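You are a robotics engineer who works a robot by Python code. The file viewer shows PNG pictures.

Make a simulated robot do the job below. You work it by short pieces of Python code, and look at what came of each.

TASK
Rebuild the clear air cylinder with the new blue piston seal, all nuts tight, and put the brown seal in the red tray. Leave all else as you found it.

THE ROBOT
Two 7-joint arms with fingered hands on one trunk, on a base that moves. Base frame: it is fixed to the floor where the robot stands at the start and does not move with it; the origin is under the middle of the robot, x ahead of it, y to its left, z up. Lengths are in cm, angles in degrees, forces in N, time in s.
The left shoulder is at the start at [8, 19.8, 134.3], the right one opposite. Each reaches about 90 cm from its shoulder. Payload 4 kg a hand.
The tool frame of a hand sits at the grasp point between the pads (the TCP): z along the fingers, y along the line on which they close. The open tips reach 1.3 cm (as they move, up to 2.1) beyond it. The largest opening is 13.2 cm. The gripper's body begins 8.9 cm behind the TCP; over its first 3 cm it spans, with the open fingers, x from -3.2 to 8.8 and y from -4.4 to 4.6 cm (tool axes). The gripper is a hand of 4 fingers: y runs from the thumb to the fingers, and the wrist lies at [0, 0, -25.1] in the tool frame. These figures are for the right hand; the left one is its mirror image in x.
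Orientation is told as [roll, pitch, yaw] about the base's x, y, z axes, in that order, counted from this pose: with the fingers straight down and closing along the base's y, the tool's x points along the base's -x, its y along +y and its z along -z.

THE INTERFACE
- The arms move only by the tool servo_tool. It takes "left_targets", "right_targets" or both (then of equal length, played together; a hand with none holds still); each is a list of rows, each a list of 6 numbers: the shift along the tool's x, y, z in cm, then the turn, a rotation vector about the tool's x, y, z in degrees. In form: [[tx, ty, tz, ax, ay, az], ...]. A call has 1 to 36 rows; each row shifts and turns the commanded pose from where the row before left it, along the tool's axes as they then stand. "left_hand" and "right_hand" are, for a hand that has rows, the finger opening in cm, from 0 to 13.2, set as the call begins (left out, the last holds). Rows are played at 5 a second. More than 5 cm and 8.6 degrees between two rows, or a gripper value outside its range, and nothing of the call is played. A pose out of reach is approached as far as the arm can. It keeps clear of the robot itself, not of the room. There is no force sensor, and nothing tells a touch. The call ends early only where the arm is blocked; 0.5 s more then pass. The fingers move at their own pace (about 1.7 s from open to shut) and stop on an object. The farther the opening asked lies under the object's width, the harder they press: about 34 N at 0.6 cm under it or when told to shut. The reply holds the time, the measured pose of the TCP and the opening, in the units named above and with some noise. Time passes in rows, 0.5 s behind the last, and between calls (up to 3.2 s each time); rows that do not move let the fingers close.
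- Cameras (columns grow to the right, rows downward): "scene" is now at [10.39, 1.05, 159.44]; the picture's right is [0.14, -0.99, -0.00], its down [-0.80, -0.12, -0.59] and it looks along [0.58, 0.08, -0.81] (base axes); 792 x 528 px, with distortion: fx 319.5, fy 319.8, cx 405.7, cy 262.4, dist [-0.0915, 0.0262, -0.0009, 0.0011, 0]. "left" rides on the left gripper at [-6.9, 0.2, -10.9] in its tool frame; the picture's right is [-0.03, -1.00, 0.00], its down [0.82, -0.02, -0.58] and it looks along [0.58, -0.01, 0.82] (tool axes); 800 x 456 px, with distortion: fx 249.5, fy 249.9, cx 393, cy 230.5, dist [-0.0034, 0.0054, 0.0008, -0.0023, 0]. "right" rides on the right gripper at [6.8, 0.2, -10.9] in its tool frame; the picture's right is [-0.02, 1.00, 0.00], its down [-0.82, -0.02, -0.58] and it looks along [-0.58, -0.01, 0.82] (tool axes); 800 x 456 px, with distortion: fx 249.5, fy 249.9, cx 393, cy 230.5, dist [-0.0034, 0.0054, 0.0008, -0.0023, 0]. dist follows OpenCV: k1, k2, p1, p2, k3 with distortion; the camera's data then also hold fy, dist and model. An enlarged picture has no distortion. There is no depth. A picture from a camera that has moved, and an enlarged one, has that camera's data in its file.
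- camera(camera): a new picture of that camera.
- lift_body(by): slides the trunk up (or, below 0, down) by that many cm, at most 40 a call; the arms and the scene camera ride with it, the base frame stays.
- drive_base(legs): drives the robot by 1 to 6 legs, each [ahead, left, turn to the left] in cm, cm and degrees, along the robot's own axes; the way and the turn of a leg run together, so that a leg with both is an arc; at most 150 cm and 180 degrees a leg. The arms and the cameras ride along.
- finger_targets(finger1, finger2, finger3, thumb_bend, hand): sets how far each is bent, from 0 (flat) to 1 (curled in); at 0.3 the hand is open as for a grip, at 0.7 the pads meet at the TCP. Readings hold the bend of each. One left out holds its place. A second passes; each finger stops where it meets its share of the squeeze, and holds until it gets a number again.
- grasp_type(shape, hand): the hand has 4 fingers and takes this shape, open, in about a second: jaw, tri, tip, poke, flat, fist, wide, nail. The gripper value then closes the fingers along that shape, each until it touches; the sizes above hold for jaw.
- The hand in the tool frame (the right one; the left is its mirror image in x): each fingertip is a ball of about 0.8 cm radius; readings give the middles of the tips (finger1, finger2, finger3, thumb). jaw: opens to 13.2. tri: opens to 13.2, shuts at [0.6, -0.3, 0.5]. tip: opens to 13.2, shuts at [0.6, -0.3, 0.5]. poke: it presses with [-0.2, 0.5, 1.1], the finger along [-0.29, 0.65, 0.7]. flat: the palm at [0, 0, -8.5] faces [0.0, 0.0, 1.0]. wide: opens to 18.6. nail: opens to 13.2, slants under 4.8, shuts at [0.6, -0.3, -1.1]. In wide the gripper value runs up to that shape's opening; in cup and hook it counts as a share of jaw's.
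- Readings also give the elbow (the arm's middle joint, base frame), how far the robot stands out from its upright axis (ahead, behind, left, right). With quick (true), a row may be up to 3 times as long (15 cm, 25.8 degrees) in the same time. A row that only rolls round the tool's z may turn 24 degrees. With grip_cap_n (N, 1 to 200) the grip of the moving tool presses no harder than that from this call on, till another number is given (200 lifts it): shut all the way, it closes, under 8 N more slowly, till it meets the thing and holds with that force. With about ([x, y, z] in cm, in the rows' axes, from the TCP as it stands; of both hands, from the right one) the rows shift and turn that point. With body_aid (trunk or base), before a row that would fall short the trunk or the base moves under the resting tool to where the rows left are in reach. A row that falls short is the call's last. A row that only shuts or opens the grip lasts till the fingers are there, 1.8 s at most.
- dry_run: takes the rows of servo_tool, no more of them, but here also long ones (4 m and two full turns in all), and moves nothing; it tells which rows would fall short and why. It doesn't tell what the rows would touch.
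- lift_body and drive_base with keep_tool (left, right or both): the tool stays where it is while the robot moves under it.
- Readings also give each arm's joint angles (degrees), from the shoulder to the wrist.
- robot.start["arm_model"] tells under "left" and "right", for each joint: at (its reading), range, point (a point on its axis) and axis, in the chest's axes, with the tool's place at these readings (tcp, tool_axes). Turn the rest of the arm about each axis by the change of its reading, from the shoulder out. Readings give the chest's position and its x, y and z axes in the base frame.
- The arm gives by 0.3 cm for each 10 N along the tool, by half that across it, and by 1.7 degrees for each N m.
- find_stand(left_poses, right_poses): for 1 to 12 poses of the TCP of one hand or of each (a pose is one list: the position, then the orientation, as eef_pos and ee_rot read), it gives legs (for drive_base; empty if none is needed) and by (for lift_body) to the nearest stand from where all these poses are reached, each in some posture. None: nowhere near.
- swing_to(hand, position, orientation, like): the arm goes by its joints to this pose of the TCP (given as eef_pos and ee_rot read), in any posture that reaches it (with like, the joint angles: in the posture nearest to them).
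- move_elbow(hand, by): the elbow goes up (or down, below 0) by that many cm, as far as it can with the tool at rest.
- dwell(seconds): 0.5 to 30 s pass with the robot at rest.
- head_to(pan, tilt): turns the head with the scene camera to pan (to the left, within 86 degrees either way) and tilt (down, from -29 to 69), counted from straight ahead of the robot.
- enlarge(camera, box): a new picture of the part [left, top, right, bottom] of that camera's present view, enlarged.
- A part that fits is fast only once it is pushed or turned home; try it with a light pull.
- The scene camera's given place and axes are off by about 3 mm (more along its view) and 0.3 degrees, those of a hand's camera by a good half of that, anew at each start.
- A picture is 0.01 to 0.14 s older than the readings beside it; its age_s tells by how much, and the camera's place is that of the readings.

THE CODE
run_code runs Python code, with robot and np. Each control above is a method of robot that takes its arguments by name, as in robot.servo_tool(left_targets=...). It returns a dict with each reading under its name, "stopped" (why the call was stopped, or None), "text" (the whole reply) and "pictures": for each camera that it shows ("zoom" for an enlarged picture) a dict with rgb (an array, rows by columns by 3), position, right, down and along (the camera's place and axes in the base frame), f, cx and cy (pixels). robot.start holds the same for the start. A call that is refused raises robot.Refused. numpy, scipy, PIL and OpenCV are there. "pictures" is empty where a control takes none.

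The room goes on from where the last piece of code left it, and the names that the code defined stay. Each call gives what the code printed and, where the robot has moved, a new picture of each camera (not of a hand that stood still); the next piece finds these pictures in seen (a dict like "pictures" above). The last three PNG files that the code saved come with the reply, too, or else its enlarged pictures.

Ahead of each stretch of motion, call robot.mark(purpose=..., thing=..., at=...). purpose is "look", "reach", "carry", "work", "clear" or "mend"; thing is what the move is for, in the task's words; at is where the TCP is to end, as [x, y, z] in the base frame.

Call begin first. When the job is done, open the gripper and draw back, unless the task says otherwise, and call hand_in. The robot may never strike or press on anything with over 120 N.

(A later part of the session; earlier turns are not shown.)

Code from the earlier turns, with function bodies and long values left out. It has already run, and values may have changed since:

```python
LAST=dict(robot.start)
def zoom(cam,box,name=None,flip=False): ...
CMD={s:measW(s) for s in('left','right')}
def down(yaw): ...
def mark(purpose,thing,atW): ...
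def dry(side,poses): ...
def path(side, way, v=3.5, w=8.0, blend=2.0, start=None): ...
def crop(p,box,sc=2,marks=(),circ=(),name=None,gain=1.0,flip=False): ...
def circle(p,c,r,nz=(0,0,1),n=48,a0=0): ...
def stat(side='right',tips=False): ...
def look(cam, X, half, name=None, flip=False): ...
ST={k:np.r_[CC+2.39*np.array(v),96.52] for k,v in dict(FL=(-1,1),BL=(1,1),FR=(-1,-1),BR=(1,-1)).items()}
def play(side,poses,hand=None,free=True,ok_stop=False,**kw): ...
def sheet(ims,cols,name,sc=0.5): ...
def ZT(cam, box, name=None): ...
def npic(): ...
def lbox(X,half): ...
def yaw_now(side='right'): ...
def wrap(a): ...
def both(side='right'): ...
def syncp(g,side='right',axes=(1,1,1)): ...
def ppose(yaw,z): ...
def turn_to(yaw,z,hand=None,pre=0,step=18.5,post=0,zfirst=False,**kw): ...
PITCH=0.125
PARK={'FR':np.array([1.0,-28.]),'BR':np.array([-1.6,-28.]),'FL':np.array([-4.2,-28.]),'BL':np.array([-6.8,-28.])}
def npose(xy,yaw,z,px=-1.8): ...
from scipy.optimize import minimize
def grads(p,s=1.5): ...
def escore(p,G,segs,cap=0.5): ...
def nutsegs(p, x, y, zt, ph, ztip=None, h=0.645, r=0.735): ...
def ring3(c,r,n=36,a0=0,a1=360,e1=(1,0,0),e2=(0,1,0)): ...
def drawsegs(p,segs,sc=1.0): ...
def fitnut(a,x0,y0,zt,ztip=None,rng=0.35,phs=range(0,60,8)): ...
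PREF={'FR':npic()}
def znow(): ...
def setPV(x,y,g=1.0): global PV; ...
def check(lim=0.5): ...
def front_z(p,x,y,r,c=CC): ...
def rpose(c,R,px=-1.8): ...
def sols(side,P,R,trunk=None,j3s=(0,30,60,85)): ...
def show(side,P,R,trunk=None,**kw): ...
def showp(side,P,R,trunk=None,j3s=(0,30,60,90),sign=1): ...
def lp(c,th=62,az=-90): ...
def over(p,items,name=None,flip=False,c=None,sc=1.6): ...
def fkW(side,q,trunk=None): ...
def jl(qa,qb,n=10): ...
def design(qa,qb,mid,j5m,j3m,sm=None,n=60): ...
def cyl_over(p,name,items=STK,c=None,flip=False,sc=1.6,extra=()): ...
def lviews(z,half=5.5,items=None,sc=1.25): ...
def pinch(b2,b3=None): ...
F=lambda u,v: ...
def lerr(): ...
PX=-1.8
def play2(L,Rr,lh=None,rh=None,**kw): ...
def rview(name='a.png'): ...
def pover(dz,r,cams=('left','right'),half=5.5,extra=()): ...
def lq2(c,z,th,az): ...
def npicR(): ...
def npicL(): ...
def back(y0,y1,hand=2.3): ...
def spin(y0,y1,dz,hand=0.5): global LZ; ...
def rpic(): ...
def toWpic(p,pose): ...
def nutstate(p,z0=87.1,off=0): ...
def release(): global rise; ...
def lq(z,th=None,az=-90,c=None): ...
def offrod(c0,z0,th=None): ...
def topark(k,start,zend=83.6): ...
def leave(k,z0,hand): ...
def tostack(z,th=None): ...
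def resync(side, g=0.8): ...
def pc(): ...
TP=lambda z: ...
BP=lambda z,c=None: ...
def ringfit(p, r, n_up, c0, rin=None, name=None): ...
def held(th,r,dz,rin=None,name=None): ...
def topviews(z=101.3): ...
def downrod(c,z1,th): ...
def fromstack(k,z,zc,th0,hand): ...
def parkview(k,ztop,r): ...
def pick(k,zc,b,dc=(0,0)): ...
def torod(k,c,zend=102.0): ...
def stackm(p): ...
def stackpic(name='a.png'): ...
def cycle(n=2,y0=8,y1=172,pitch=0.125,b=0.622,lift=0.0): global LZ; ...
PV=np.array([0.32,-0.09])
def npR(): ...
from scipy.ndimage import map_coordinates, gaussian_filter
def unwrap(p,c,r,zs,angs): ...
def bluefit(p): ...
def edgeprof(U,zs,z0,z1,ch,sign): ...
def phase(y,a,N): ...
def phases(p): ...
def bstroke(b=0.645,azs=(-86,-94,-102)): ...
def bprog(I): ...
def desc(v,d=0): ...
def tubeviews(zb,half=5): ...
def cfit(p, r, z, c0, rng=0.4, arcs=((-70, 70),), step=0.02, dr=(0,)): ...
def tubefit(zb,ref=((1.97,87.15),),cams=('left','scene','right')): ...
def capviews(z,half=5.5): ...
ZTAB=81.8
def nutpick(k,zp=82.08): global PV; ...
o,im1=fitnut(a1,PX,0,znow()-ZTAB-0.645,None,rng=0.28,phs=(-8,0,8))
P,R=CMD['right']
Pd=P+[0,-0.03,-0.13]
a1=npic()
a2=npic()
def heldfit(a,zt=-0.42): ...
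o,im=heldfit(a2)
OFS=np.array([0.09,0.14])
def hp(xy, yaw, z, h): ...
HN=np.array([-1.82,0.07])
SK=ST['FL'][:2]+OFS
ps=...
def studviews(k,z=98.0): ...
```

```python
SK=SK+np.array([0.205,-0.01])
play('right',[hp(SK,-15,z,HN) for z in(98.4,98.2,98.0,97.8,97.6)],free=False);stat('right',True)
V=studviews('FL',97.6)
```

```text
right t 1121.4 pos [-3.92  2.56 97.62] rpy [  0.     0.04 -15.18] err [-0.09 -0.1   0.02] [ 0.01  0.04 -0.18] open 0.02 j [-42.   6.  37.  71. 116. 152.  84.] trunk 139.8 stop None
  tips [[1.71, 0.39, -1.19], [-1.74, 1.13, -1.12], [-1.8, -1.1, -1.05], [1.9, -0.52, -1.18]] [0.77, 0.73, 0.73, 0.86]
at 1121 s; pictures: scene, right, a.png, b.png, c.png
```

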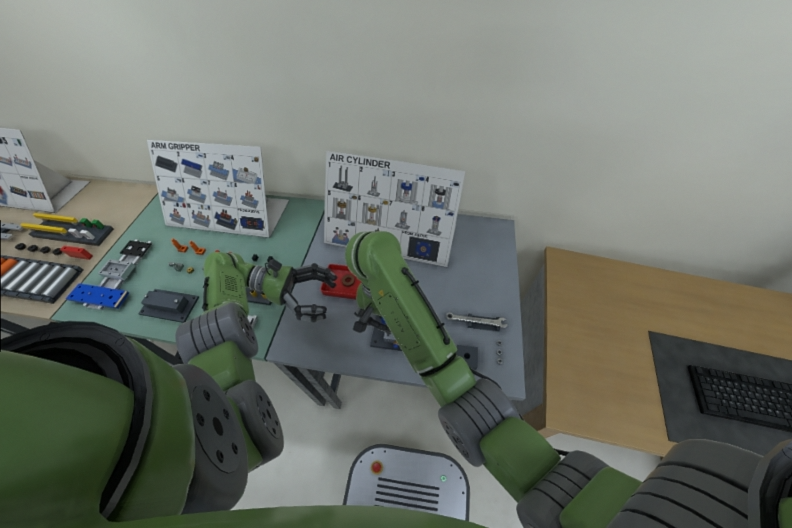

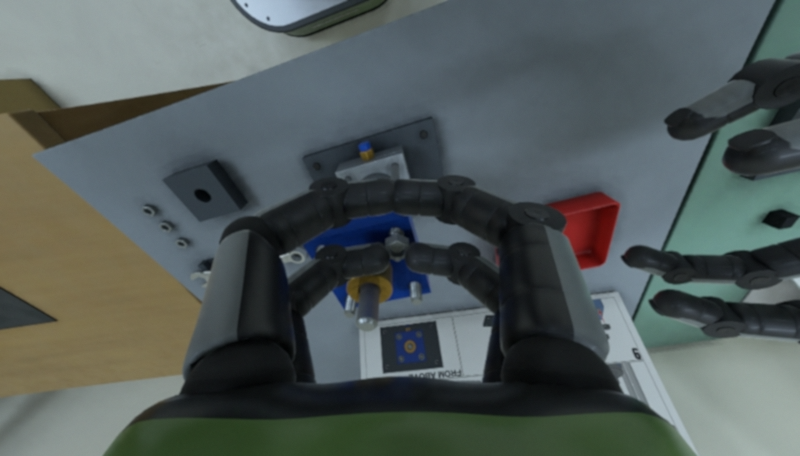

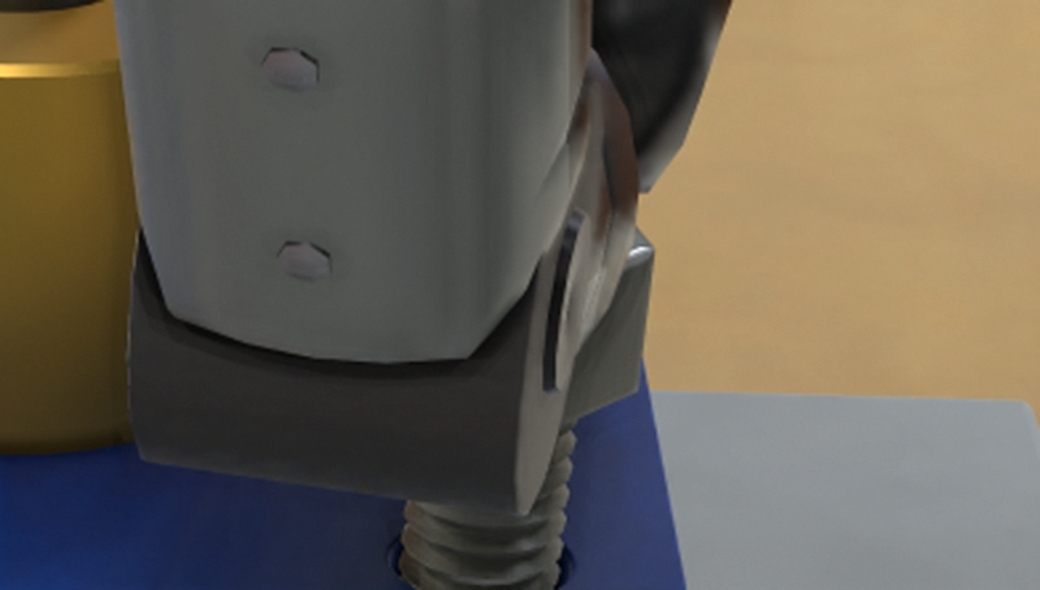

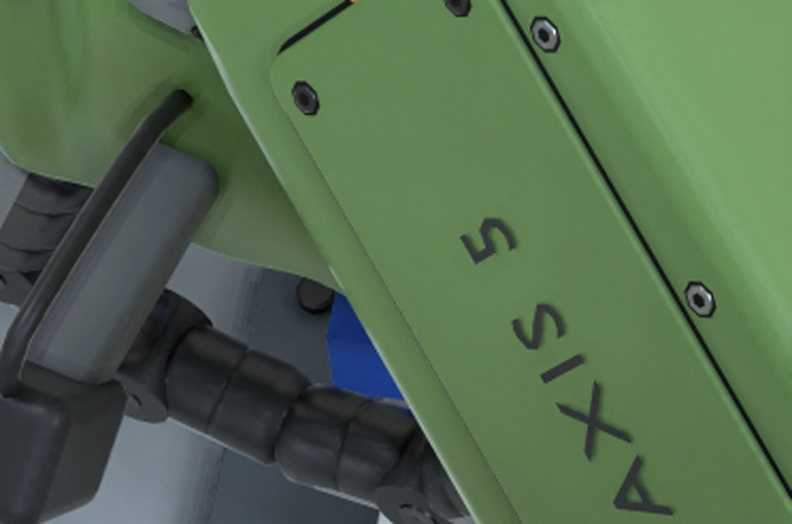

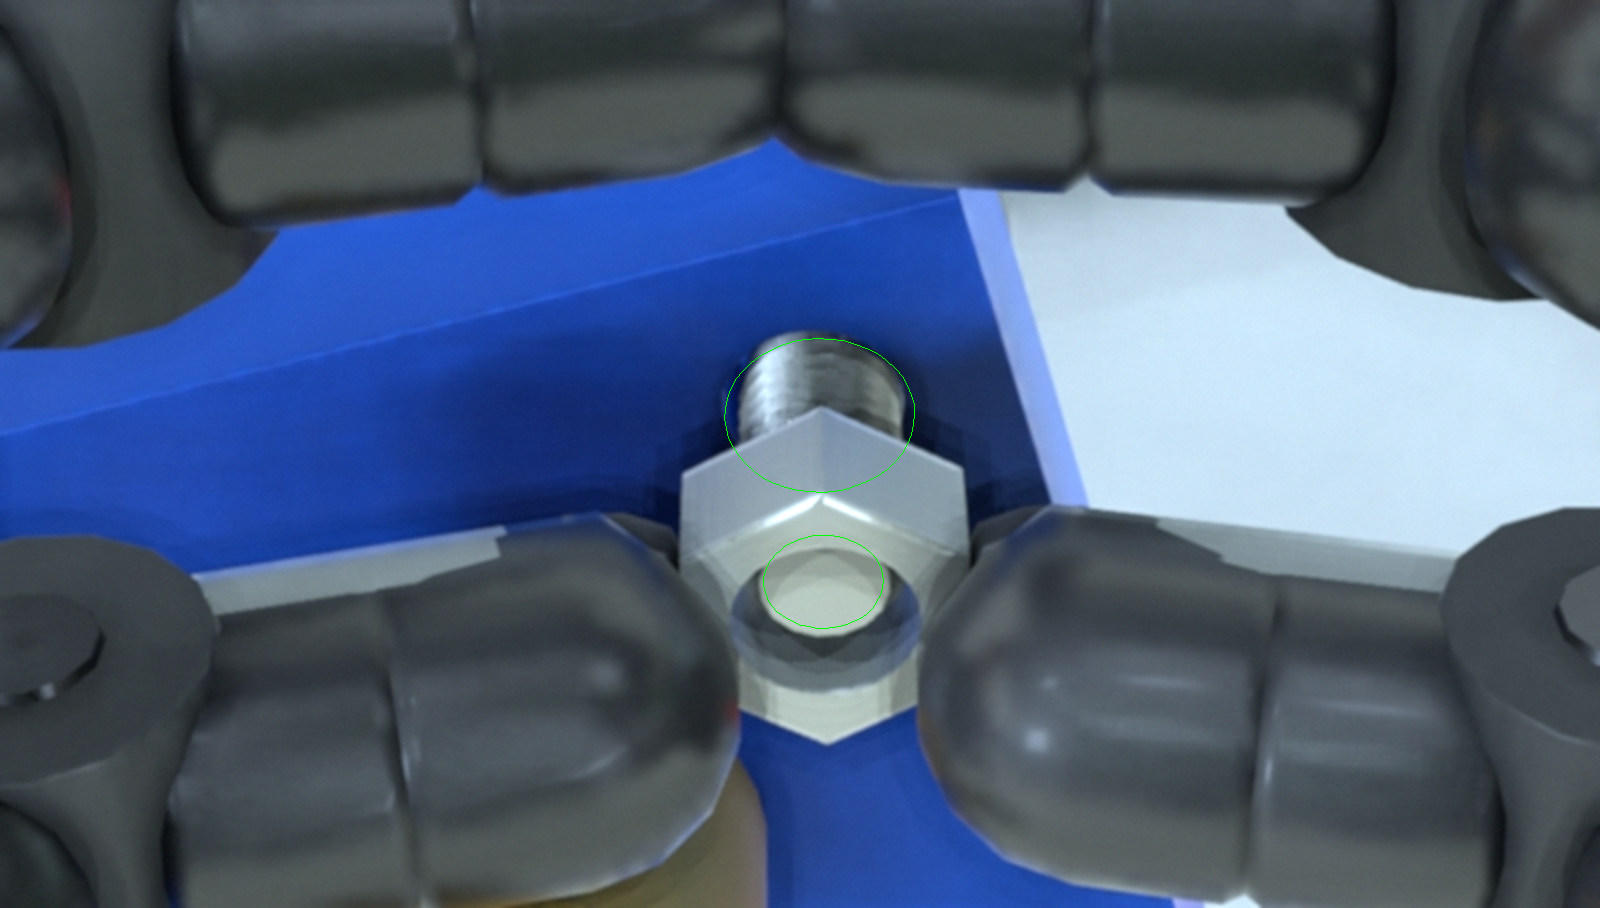

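```python
def risefit(a,r0,rng=0.21,phs=(-8,0,8),zt=None):
    z=znow();ztip=z-97.81
    G1=grads(a,4);G2=grads(a,1.5);best=[]
    for dx in np.arange(-rng,rng+.01,0.07):
        for dy in np.arange(-rng,rng+.01,0.07):
            for ph in phs: best.append((escore(a,G1,nutsegs(a,PX+dx,dy,z-97.165-r0,ph,None),0.25),PX+dx,dy,ph))
    best.sort(reverse=True);out=[]
    def sc(v): 
        return escore(a,G2,nutsegs(a,v[0],v[1],z-97.165-r0,v[2]*100,None))
    for b in best[:4]:
        v0=np.array([b[1],b[2],b[3]/100]);s=minimize(lambda v:-sc(v),v0,method='Nelder-Mead',options=dict(initial_simplex=v0+np.r_[np.zeros((1,3)),np.eye(3)*.03],xatol=1e-3,fatol=1e-4));out.append((-s.fun,*s.x))
    s0,x,y,ph=max(out);ph*=100;zt=z-97.165-r0
    # stud tip: slide its circle along the nut's axis
    hs=np.arange(0.0,0.85,0.01);sc2=[escore(a,G2,[ring3(np.array([x,y,zt-h]),0.285,32)]) for h in hs];sc2=gaussian_filter(np.array(sc2),1.0);h=hs[np.argmax(sc2)]
    r=0.645-h
    # slide the nut along the ray to the depth that fits the known tip height
    zt2=z-97.165-r;c=a['position'];k=(zt2-c[2])/(zt-c[2]);x2,y2=c[0]+(x-c[0])*k,c[1]+(y-c[1])*k
    return (s0,x2,y2,ph,r,sc2.max()),drawsegs(a,nutsegs(a,x,y,zt,ph,zt-h))
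play('right',[hp(SK,-15,z,HN) for z in(97.4,97.2,97.08)],free=False);print((both()-CMD['right'][0]).round(2));a0=npic()
mark('work','nut',hp(SK,-75,97.05,HN)[0])
play('right',[hp(SK,y,97.06,HN) for y in(-35,-55,-75)],free=False,quick=True);print(check());a1=npic()
PV=SK.copy();rise=0.42
turn_to(-15,96.52+rise+0.22,hand=1.5,pre=1,step=20.1)
a2=npic();o,im=risefit(a2,rise);print(np.round(o,2))
sheet([a0['rgb'],a1['rgb'],im],2,'a.png',0.9)
LBX=lbox(np.r_[ST['FL'][:2],97.2],2.2);zoom('left',LBX,'b.png')
```

```text
[-0.18  0.02  0.21]
[-0.14  0.02  0.23]
[ 0.9  -1.7   0.05  0.51  0.36  0.82]
at 1125 s; pictures: scene, right, a.png, b.png
```

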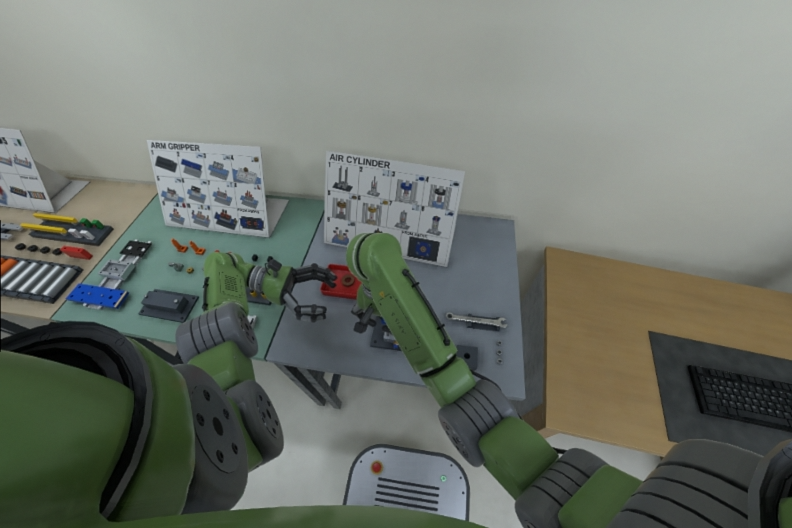

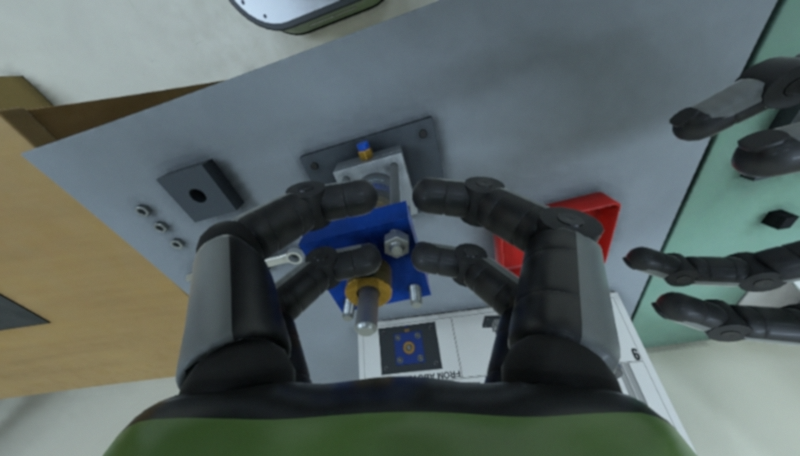

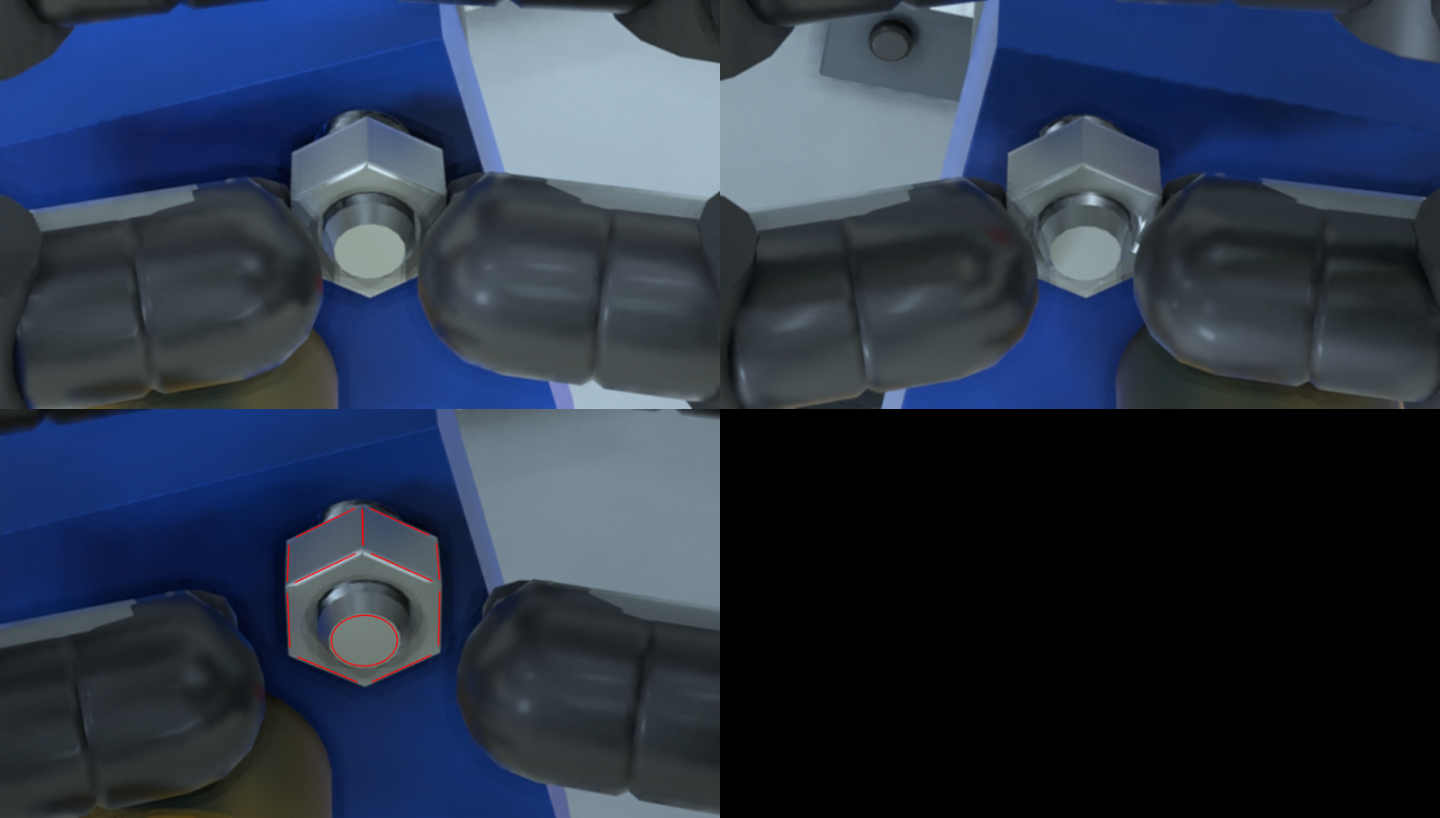

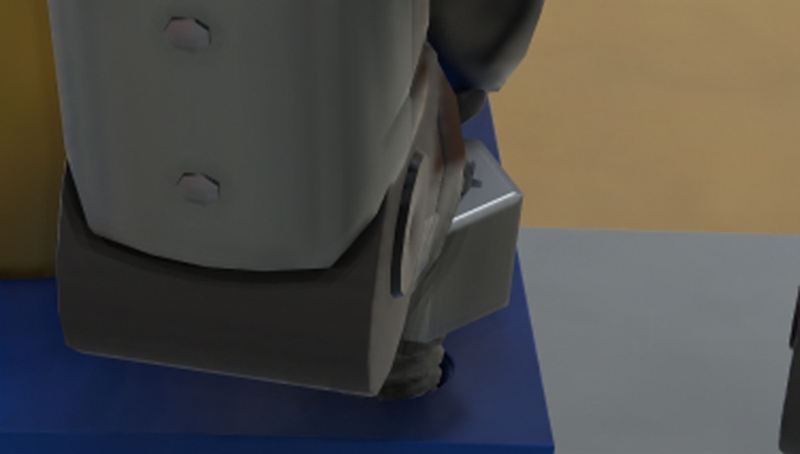

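```python
RB0=0.0
def tstroke(y0,y1,hz=0.2,close=0.2,zmin=96.85):
    # hand is open at y0
    global rise
    y=yaw_now();z=CMD['right'][0][2];rise=max(rise-PITCH/6,0);z1=max(zmin,96.52+rise+hz);d=wrap(y1-y);N=int(np.ceil(abs(d)/20.1))
    play('right',[ppose(y,z)]*3+[ppose(y+d*(k+1)/N,z+(z1-z)*(k+1)/N) for k in range(N)],hand=close,free=False,quick=True);e=check()
    tips=np.array(LAST['right_fingertips'])[1:3,1];a1=npic()
    turn_to(y0,z1,hand=1.5,pre=1,step=20.1);syncp(0.3,axes=(0,0,1))
    a=npic();o,im=risefit(a,rise)
    if o[0]<0.7 or abs(o[3])>8: o,im=risefit(a,rise,phs=range(-28,33,8))
    if o[0]>0.5 and abs(o[1]-PX)<0.35 and abs(o[2])<0.35: setPV(o[1],o[2],0.4)
    return o,im,a1['rgb'],e,tips
def truns(y0,y1,n):
    global rise
    ims=[]
    for i in range(n):
        o,im,a1,e,tips=tstroke(y0,y1);print(i,'fit',np.round(o,2),'model',round(rise,2),e.round(2),tips)
        if o[0]>0.6 and o[5]>0.5 and abs(o[4]-RB0-rise)<0.15: rise+=0.3*(o[4]-RB0-rise)
        ims.append((a1,im))
        if o[0]<0.6 or abs((o[3]+30)%60-30)>7: print('nut lags');break
    sheet([x for pr in ims[-1:]+ims[:1] for x in pr],2,'a.png',0.8);print('t',LAST['t'],'PV',PV,'trunk',LAST['chest position'][2]);return o
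setPV(o[1],o[2],0.5);rise=0.39
o=truns(-15,-75,6)
```

```text
0 fit [ 0.79 -1.8  -0.    0.69  0.34  0.75] model 0.37 [-0.05 -0.11  0.13] [ 1.08 -1.2 ]
1 fit [ 0.81 -1.77  0.09  0.77  0.29  0.79] model 0.34 [-0.03 -0.15  0.16] [ 1.15 -1.25]
2 fit [ 0.8  -1.85  0.02 -0.47  0.26  0.79] model 0.3 [-0.05 -0.19  0.02] [ 1.12 -1.19]
3 fit [ 0.75 -1.83  0.08  0.6   0.22  0.75] model 0.27 [-0.08 -0.18  0.16] [ 1.1  -1.31]
4 fit [ 0.86 -1.68 -0.01  0.75  0.26  0.77] model 0.23 [-0.14 -0.24 -0.01] [ 1.1  -1.25]
5 fit [ 0.82 -1.81  0.04  0.06  0.2   0.79] model 0.22 [-0.05 -0.24  0.13] [ 1.09 -1.34]
t 1151.6 PV [-2.1   2.38] trunk 139.77
at 1152 s; pictures: scene, a.png
```

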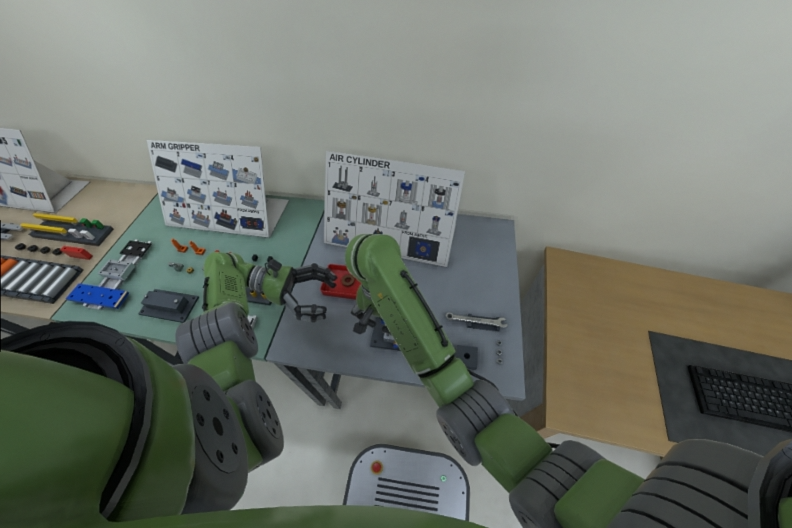

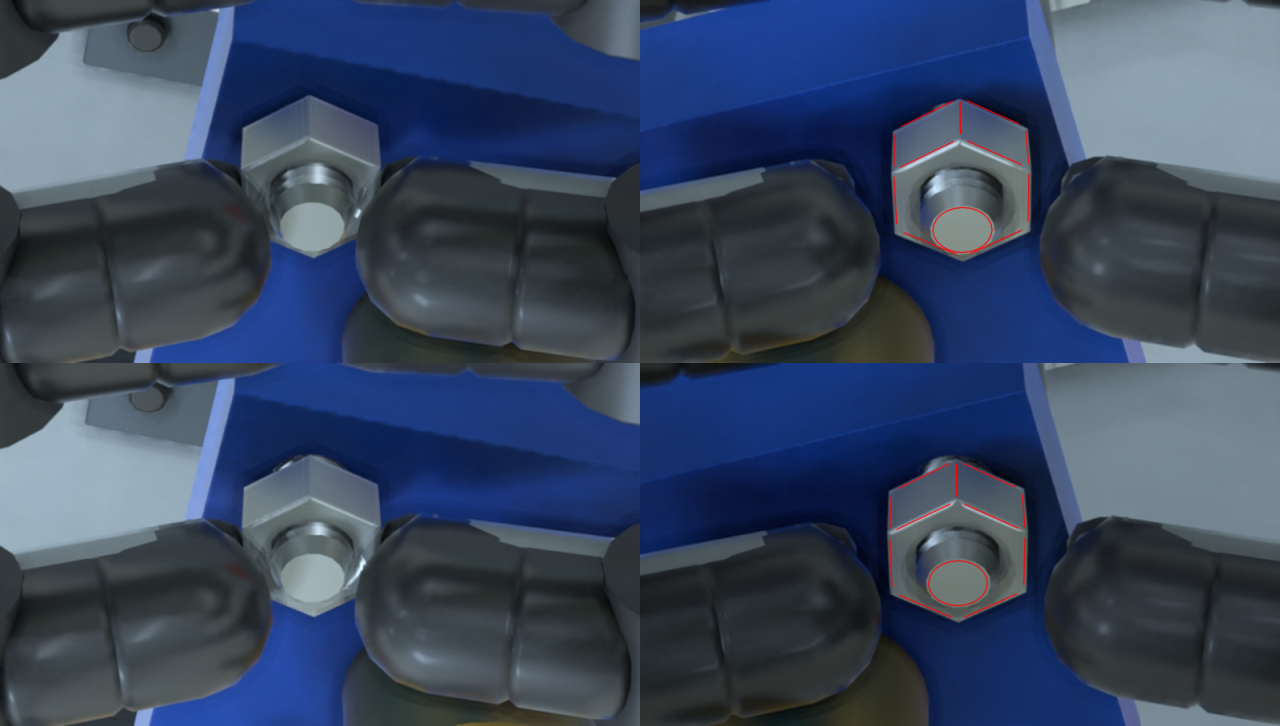

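```python
def tstroke(y0,y1,hz=0.2,close=0.2,zmin=96.85):
    global rise
    y=yaw_now();z=CMD['right'][0][2];rise=max(rise-PITCH/6,0);z1=max(zmin,96.52+rise+hz);d=wrap(y1-y);N=int(np.ceil(abs(d)/20.1))
    play('right',[ppose(y,z)]*3+[ppose(y+d*(k+1)/N,z+(z1-z)*(k+1)/N) for k in range(N)],hand=close,free=False,quick=True);e=check()
    tips=np.array(LAST['right_fingertips'])[1:3,1];a1=npic() if rise<0.12 else None
    turn_to(y0,z1,hand=1.5,pre=1,step=20.1);syncp(0.3,axes=(0,0,1))
    a=npic();o,im=risefit(a,rise,rng=0.14,phs=(0,))
    if o[0]<0.68 or abs(o[3])>6: o,im=risefit(a,rise,phs=range(-28,33,8))
    if o[0]>0.5 and abs(o[1]-PX)<0.35 and abs(o[2])<0.35: setPV(o[1],o[2],0.4)
    return o,im,(a1['rgb'] if a1 else im),e,tips
o=truns(-15,-75,9)
```

```text
0 fit [ 0.79 -1.79 -0.01  0.64  0.18  0.74] model 0.19 [ 0.   -0.18  0.16] [ 1.08 -1.27]
1 fit [ 0.81 -1.77 -0.01  0.59  0.18  0.77] model 0.17 [-0.11 -0.21  0.01] [ 1.06 -1.23]
2 fit [ 0.85 -1.77 -0.04 -0.13  0.18  0.8 ] model 0.15 [ 0.02 -0.19  0.02] [ 1.05 -1.31]
3 fit [ 0.77 -1.85  0.07 -0.1   0.15  0.79] model 0.14 [ 0.01 -0.15  0.14] [ 1.11 -1.22]
4 fit [ 0.86 -1.76 -0.04  0.65  0.14  0.82] model 0.12 [ 0.05 -0.14  0.1 ] [ 1.08 -1.33]
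5 fit [ 0.81 -1.8  -0.04  0.26  0.1   0.82] model 0.1 [ 0.02 -0.17  0.08] [ 1.08 -1.27]
6 fit [ 0.75 -1.86  0.    0.22  0.06  0.8 ] model 0.08 [-0.01 -0.2   0.14] [ 1.15 -1.33]
7 fit [ 0.84 -1.67  0.    0.3   0.07  0.84] model 0.05 [-0.02 -0.13  0.05] [ 1.13 -1.23]
8 fit [ 0.71 -1.83  0.02  0.61  0.02  0.79] model 0.04 [-0.05 -0.08  0.13] [ 1.13 -1.21]
t 1191.0 PV [-2.14  2.38] trunk 139.84
at 1191 s; pictures: scene, a.png
```

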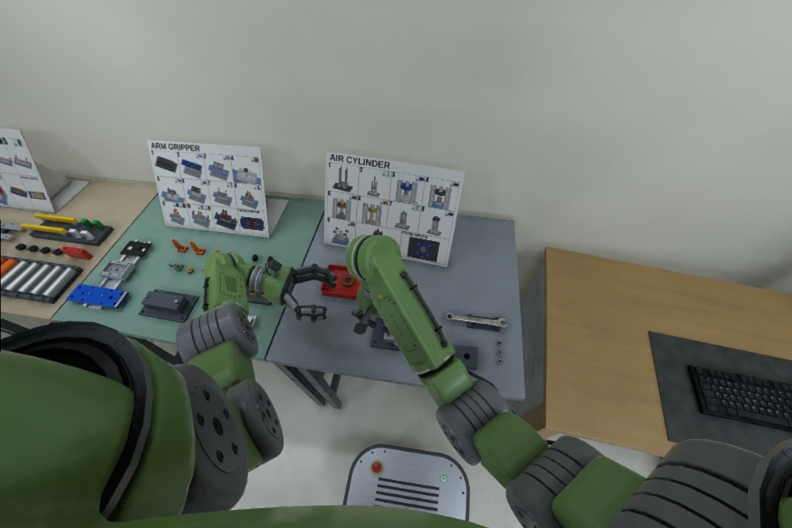

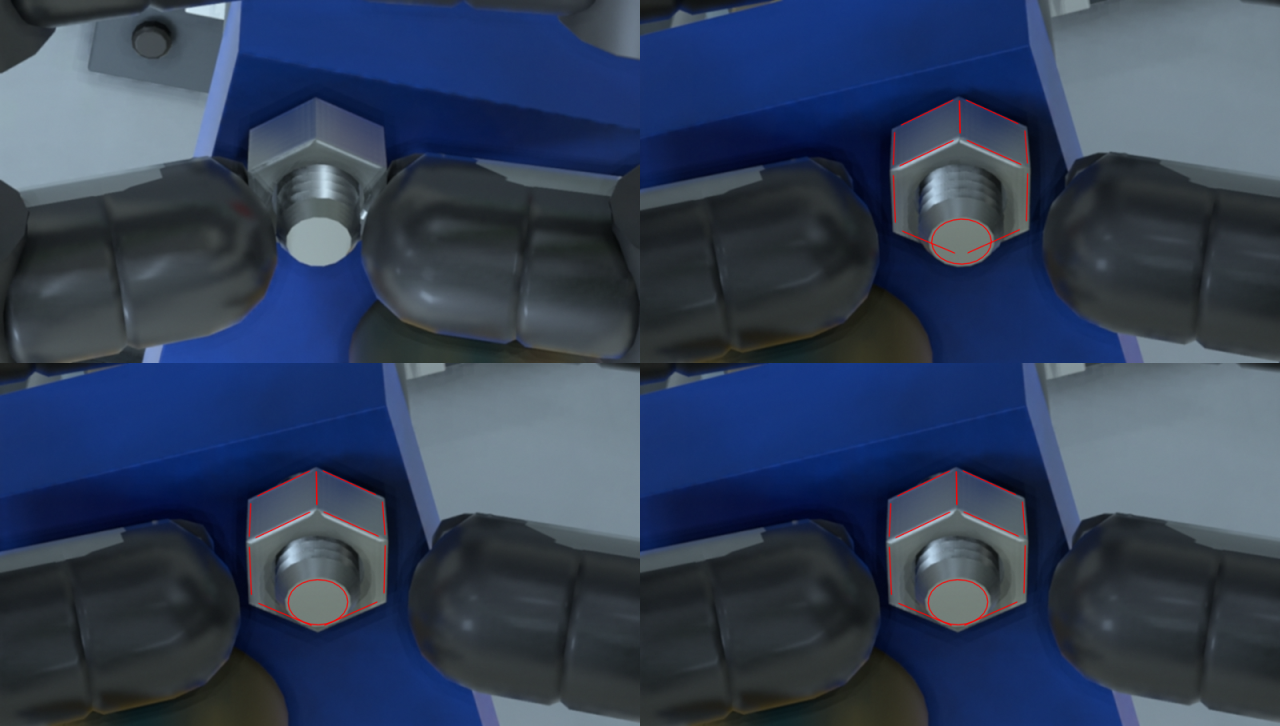

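```python
def truns(y0,y1,n):
    global rise
    ims=[]
    for i in range(n):
        o,im,a1,e,tips=tstroke(y0,y1);print(i,'fit',np.round(o,2),'model',round(rise,2),e.round(2),tips)
        if o[0]>0.6 and o[5]>0.5 and abs(o[4]-RB0-rise)<0.15: rise=max(0,rise+0.3*(o[4]-RB0-rise))
        ims.append((a1,im))
        if o[0]<0.6 or abs((o[3]+30)%60-30)>4 or tips[0]-tips[1]>2.62: print('nut lags');break
    sheet([x for pr in ims[-2:] for x in pr],2,'a.png',0.8);print('t',LAST['t'],'PV',PV,'trunk',LAST['chest position'][2]);return o
o=truns(-15,-75,5)
```

```text
0 fit [ 0.73 -1.77  0.06  0.37 -0.01  0.82] model 0.01 [-0.05 -0.22  0.06] [ 1.07 -1.21]
1 fit [ 0.79 -1.8  -0.05  0.26  0.01  0.81] model 0 [ 0.09 -0.2  -0.01] [ 1.08 -1.3 ]
2 fit [ 0.75 -1.79 -0.    0.47 -0.03  0.82] model 0 [ 0.04 -0.12  0.08] [ 0.99 -1.3 ]
3 fit [ 0.74 -1.85 -0.01  0.56 -0.06  0.81] model 0 [-0.03 -0.18 -0.01] [ 1.09 -1.4 ]
4 fit [ 0.81 -1.83 -0.01  0.79 -0.06  0.82] model 0 [ 0.02 -0.23 -0.07] [ 1.09 -1.28]
t 1213.0 PV [-2.12  2.38] trunk 139.85
at 1213 s; pictures: scene, a.png
```

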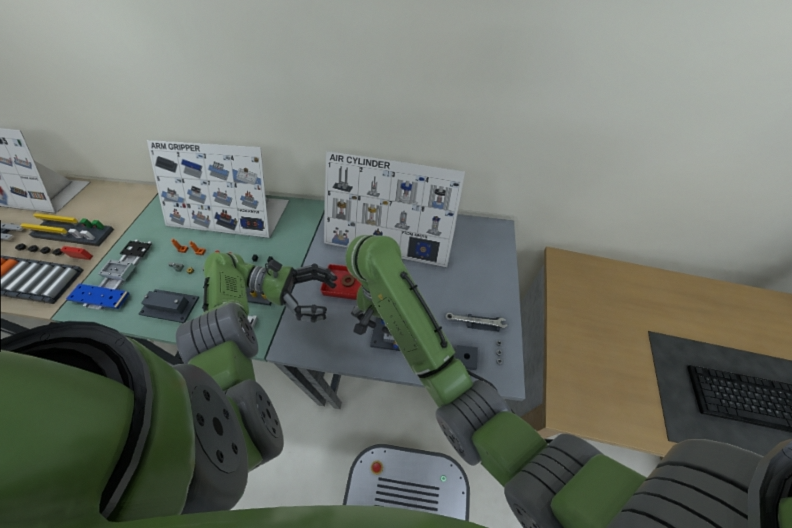

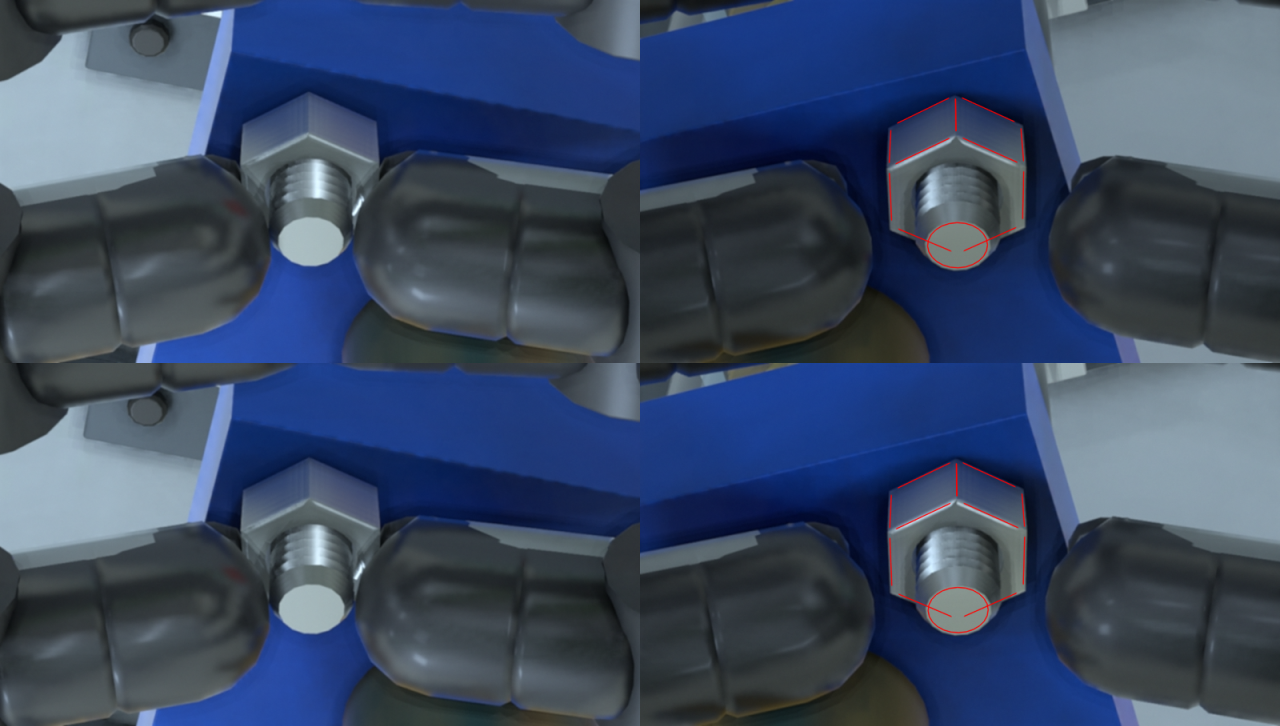

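```python
RB0=-0.1
o=truns(-15,-75,4)
zoom('left',LBX,'b.png')
```

```text
0 fit [ 0.83 -1.71  0.04  0.1  -0.07  0.86] model 0 [ 0.01 -0.16  0.01] [ 1.1  -1.25]
1 fit [ 0.8  -1.81  0.03  0.78 -0.09  0.85] model 0 [-0.04 -0.21  0.05] [ 1.05 -1.25]
2 fit [ 0.79 -1.78 -0.03  1.32 -0.12  0.84] model 0 [-0.02 -0.11  0.08] [ 1.04 -1.19]
3 fit [ 0.8  -1.76  0.01 -1.53 -0.12  0.86] model 0 [ 0.01 -0.27 -0.08] [ 1.07 -1.19]
t 1230.4 PV [-2.17  2.41] trunk 139.99
at 1230 s; pictures: scene, a.png, b.png
```

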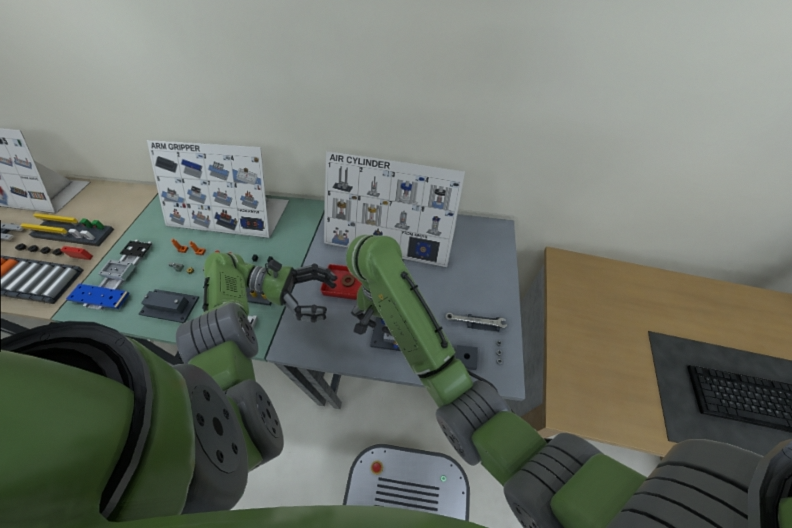

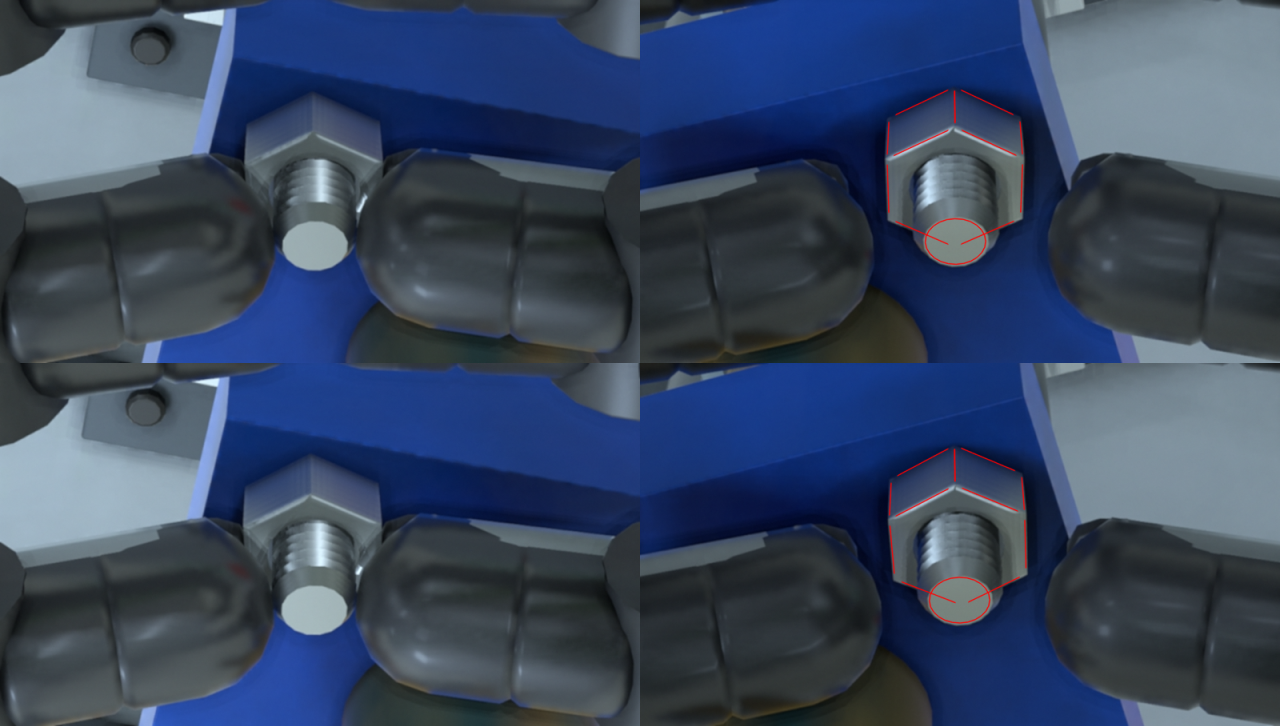

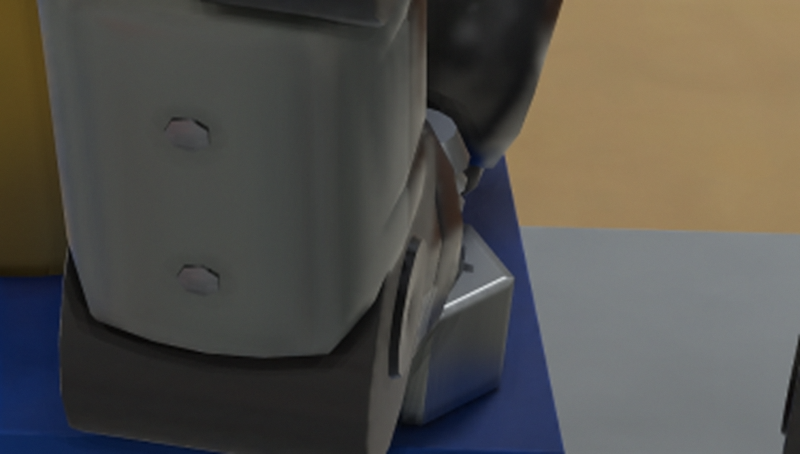

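```python
o=truns(-15,-75,1)
zoom('left',LBX,'b.png')
```

```text
0 fit [  0.84  -1.84   0.03 -27.66  -0.15   0.87] model 0 [ 0.05 -0.24  0.05] [ 0.8  -1.04]
nut lags
t 1234.6 PV [-2.16  2.42] trunk 139.87
at 1235 s; pictures: scene, a.png, b.png
```

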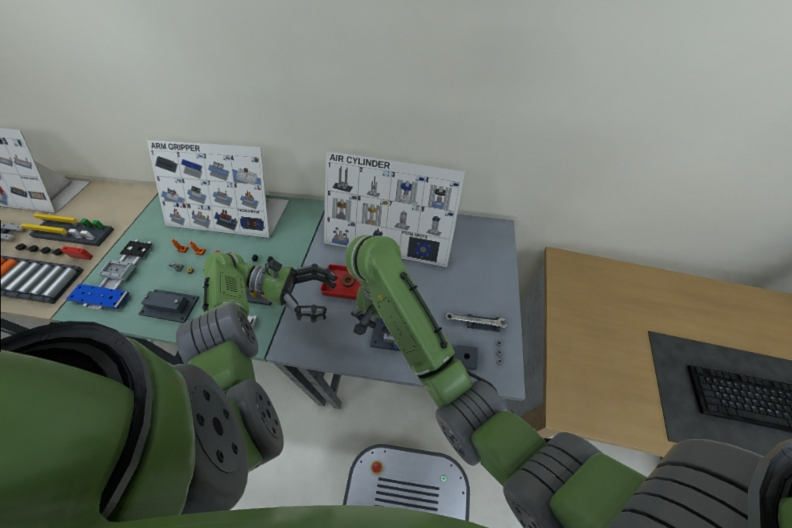

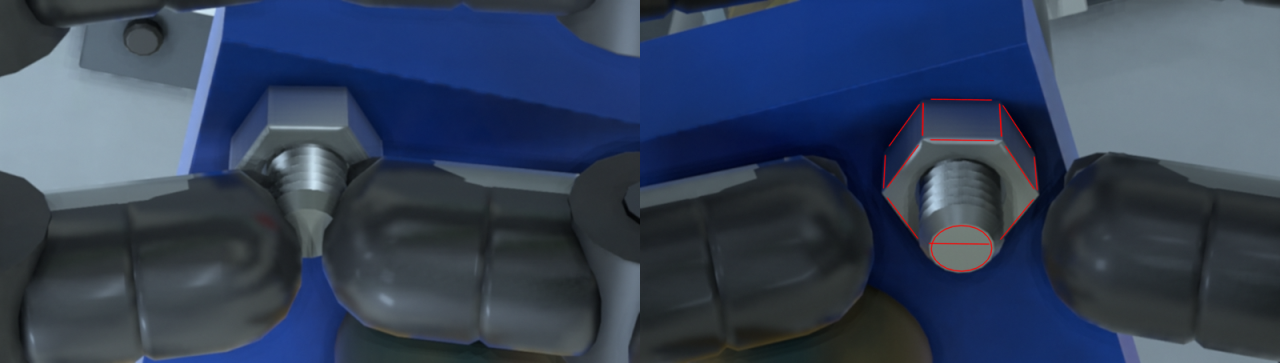

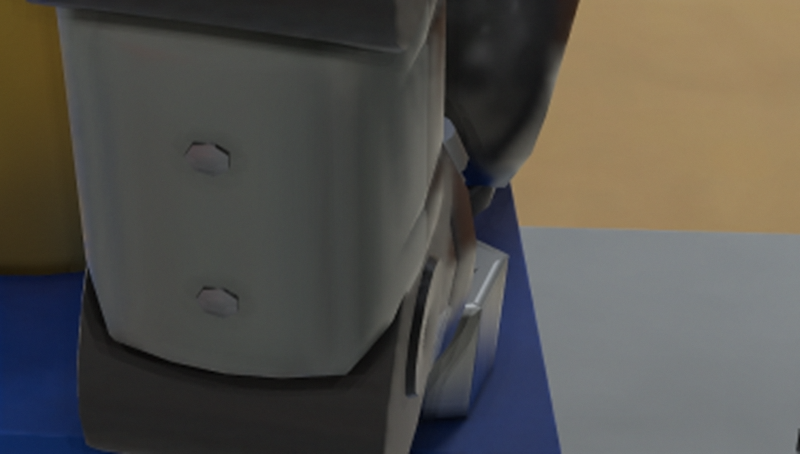

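```python
NPH={'FL':12.7};SKP={'FL':PV+(both()-CMD['right'][0])[:2]}
def tonut(k,via):
    y=yaw_now();z=CMD['right'][0][2]
    mark('clear','nut',ppose(y,99.8)[0]);resync('right',0.6)
    ps=path('right',[ppose(y,99.6)]+via+[npose(PARK[k]+[0,0.6],0,87.5),npose(PARK[k],0,85),npose(PARK[k],0,83.15)],v=3.2,w=8.3,blend=1.8)
    dry('right',ps)
    play('right',ps[:3],free=False)
    mark('reach','nut',npose(PARK[k],0,82.0)[0])
    play('right',ps[3:],hand=1.8);stat('right')
def picknut(k,to):
    global HN
    xy,yw,im,a1=nutpick(k,81.98)
    o,im1=fitnut(a1,PX,0,znow()-ZTAB-0.645,None,rng=0.21,phs=(0,));print('before pinch',np.round(o,2))
    assert abs(o[1]-PX)<0.25 and abs(o[2])<0.22
    P,R=CMD['right'];play('right',[(P,R)]*4,hand=0.2,free=False);zt=znow()-ZTAB-0.645
    mark('carry','nut',to)
    play('right',[(P+[0,0,d],R) for d in(0.5,1.3)],free=False);a2=npic();print(LAST['right_fingertips'][1:3])
    o,im2=fitnut(a2,PX,0,zt+0.06,None,rng=0.21,phs=(0,));print('held',np.round(o,2),'zt',round(zt+0.06,2));HN=np.array(o[1:3])
    sheet([im,im1,im2],2,'a.png',0.8);return o,zt+0.06
tonut('FL',[npose([-5.5,-1.5],-12,101),npose([-5.5,-16],-5,97)])
o,ZTN=picknut('FL',npose(ST['BR'],165,97.2)[0])
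```

```text
every row is in reach
right t 1238.7 pos [ -6.09 -28.27  83.3 ] rpy [ 0.16  0.   -0.26] err [-0.06 -0.2   0.12] [ 0.12  0.   -0.2 ] open 1.66 j [  0. -20.  30.  87. 139. 120.  49.] trunk 139.96 stop None
on table [ 0.83 -1.94  0.14 -0.07]
down [-0.01 -0.14  0.11]
before pinch [ 0.78 -1.83  0.07  0.17]
[[-1.77, 1.19, -1.0], [-1.8, -1.06, -0.94]]
held [ 0.58 -1.82  0.06 -0.07] zt -0.37
at 1242 s; pictures: scene, right, a.png
```

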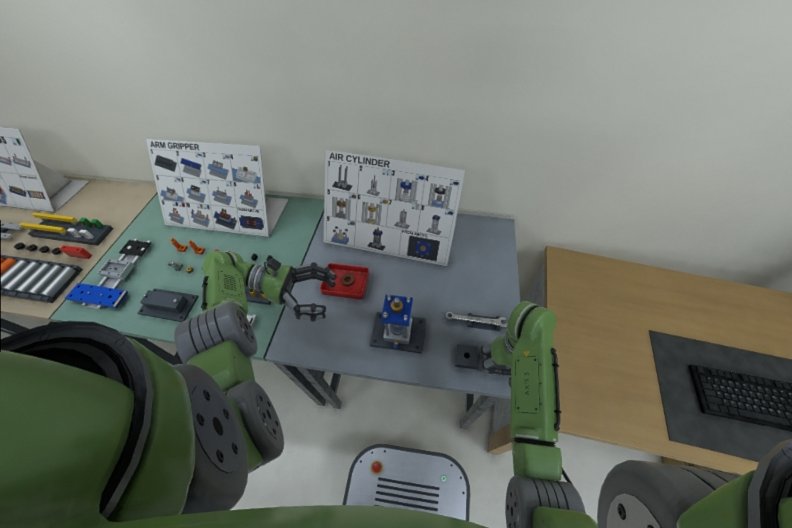

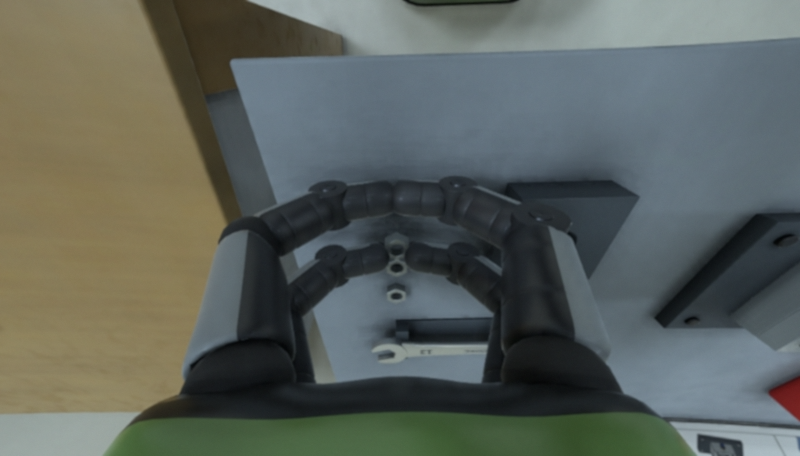

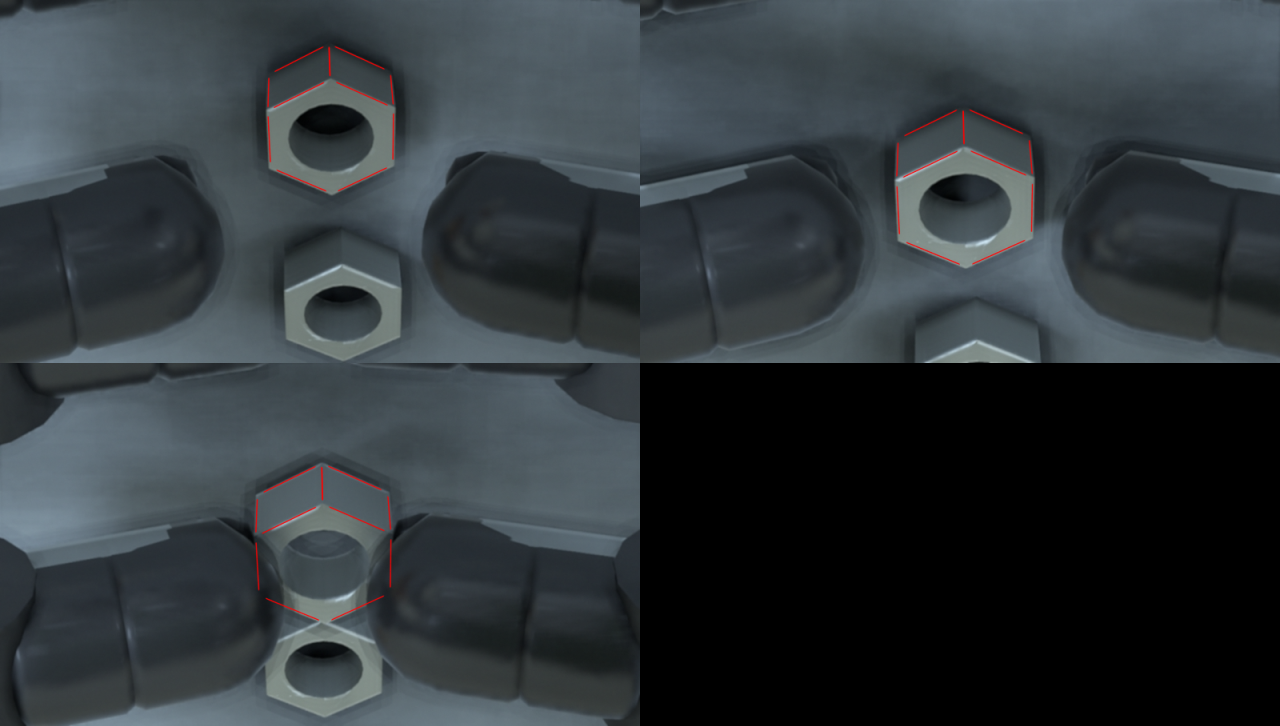

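```python
OFS=np.array([0.13,0.11]);SK=ST['BR'][:2]+OFS;resync('right',0.7)
ps=path('right',[npose([-4,-27.5],12,87),npose([-1.5,-20],70,96),npose([2,-10],135,100.6),hp(SK,165,100.6,HN),hp(SK,165,98.62,HN)],v=3.2,w=8.4,blend=1.8)
dry('right',ps);play('right',ps);stat('right',True)
def studviews(k,z=98.0,scene=True):
    X=np.r_[ST[k][:2],z];pl=look('left',X,2.4);pr=ZT('right',[355,200,435,275])
    crop(pl,(0,0,800,pl['rgb'].shape[0]),1.3,name='a.png',gain=1.2)
    if scene: psn=look('scene',X,3.2);crop(psn,(0,0,psn['rgb'].shape[1],psn['rgb'].shape[0]),1.0,name='b.png',gain=1.4)
    z_=znow();crop(pr,(200,60,620,420),3,name='c.png',gain=1.3,circ=[circle(pr,(HN[0],HN[1],z_-97.81),0.275),circle(pr,(HN[0],HN[1],z_-96.52),0.45)]);return pl,pr
V=studviews('BR')
```

```text
every row is in reach
right t 1247.4 pos [ 4.22 -2.9  98.54] rpy [  0.12  -0.4  165.08] err [-0.08  0.04 -0.06] [-0.01  0.31  0.06] open 0.0 j [-31.   6.  60.  40. 130. 134. -94.] trunk 139.35 stop None
  tips [[1.77, 0.38, -1.26], [-1.77, 1.19, -1.0], [-1.8, -1.06, -0.94], [1.84, -0.56, -1.28]] [0.77, 0.73, 0.73, 0.87]
at 1247 s; pictures: scene, right, a.png, b.png, c.png
```

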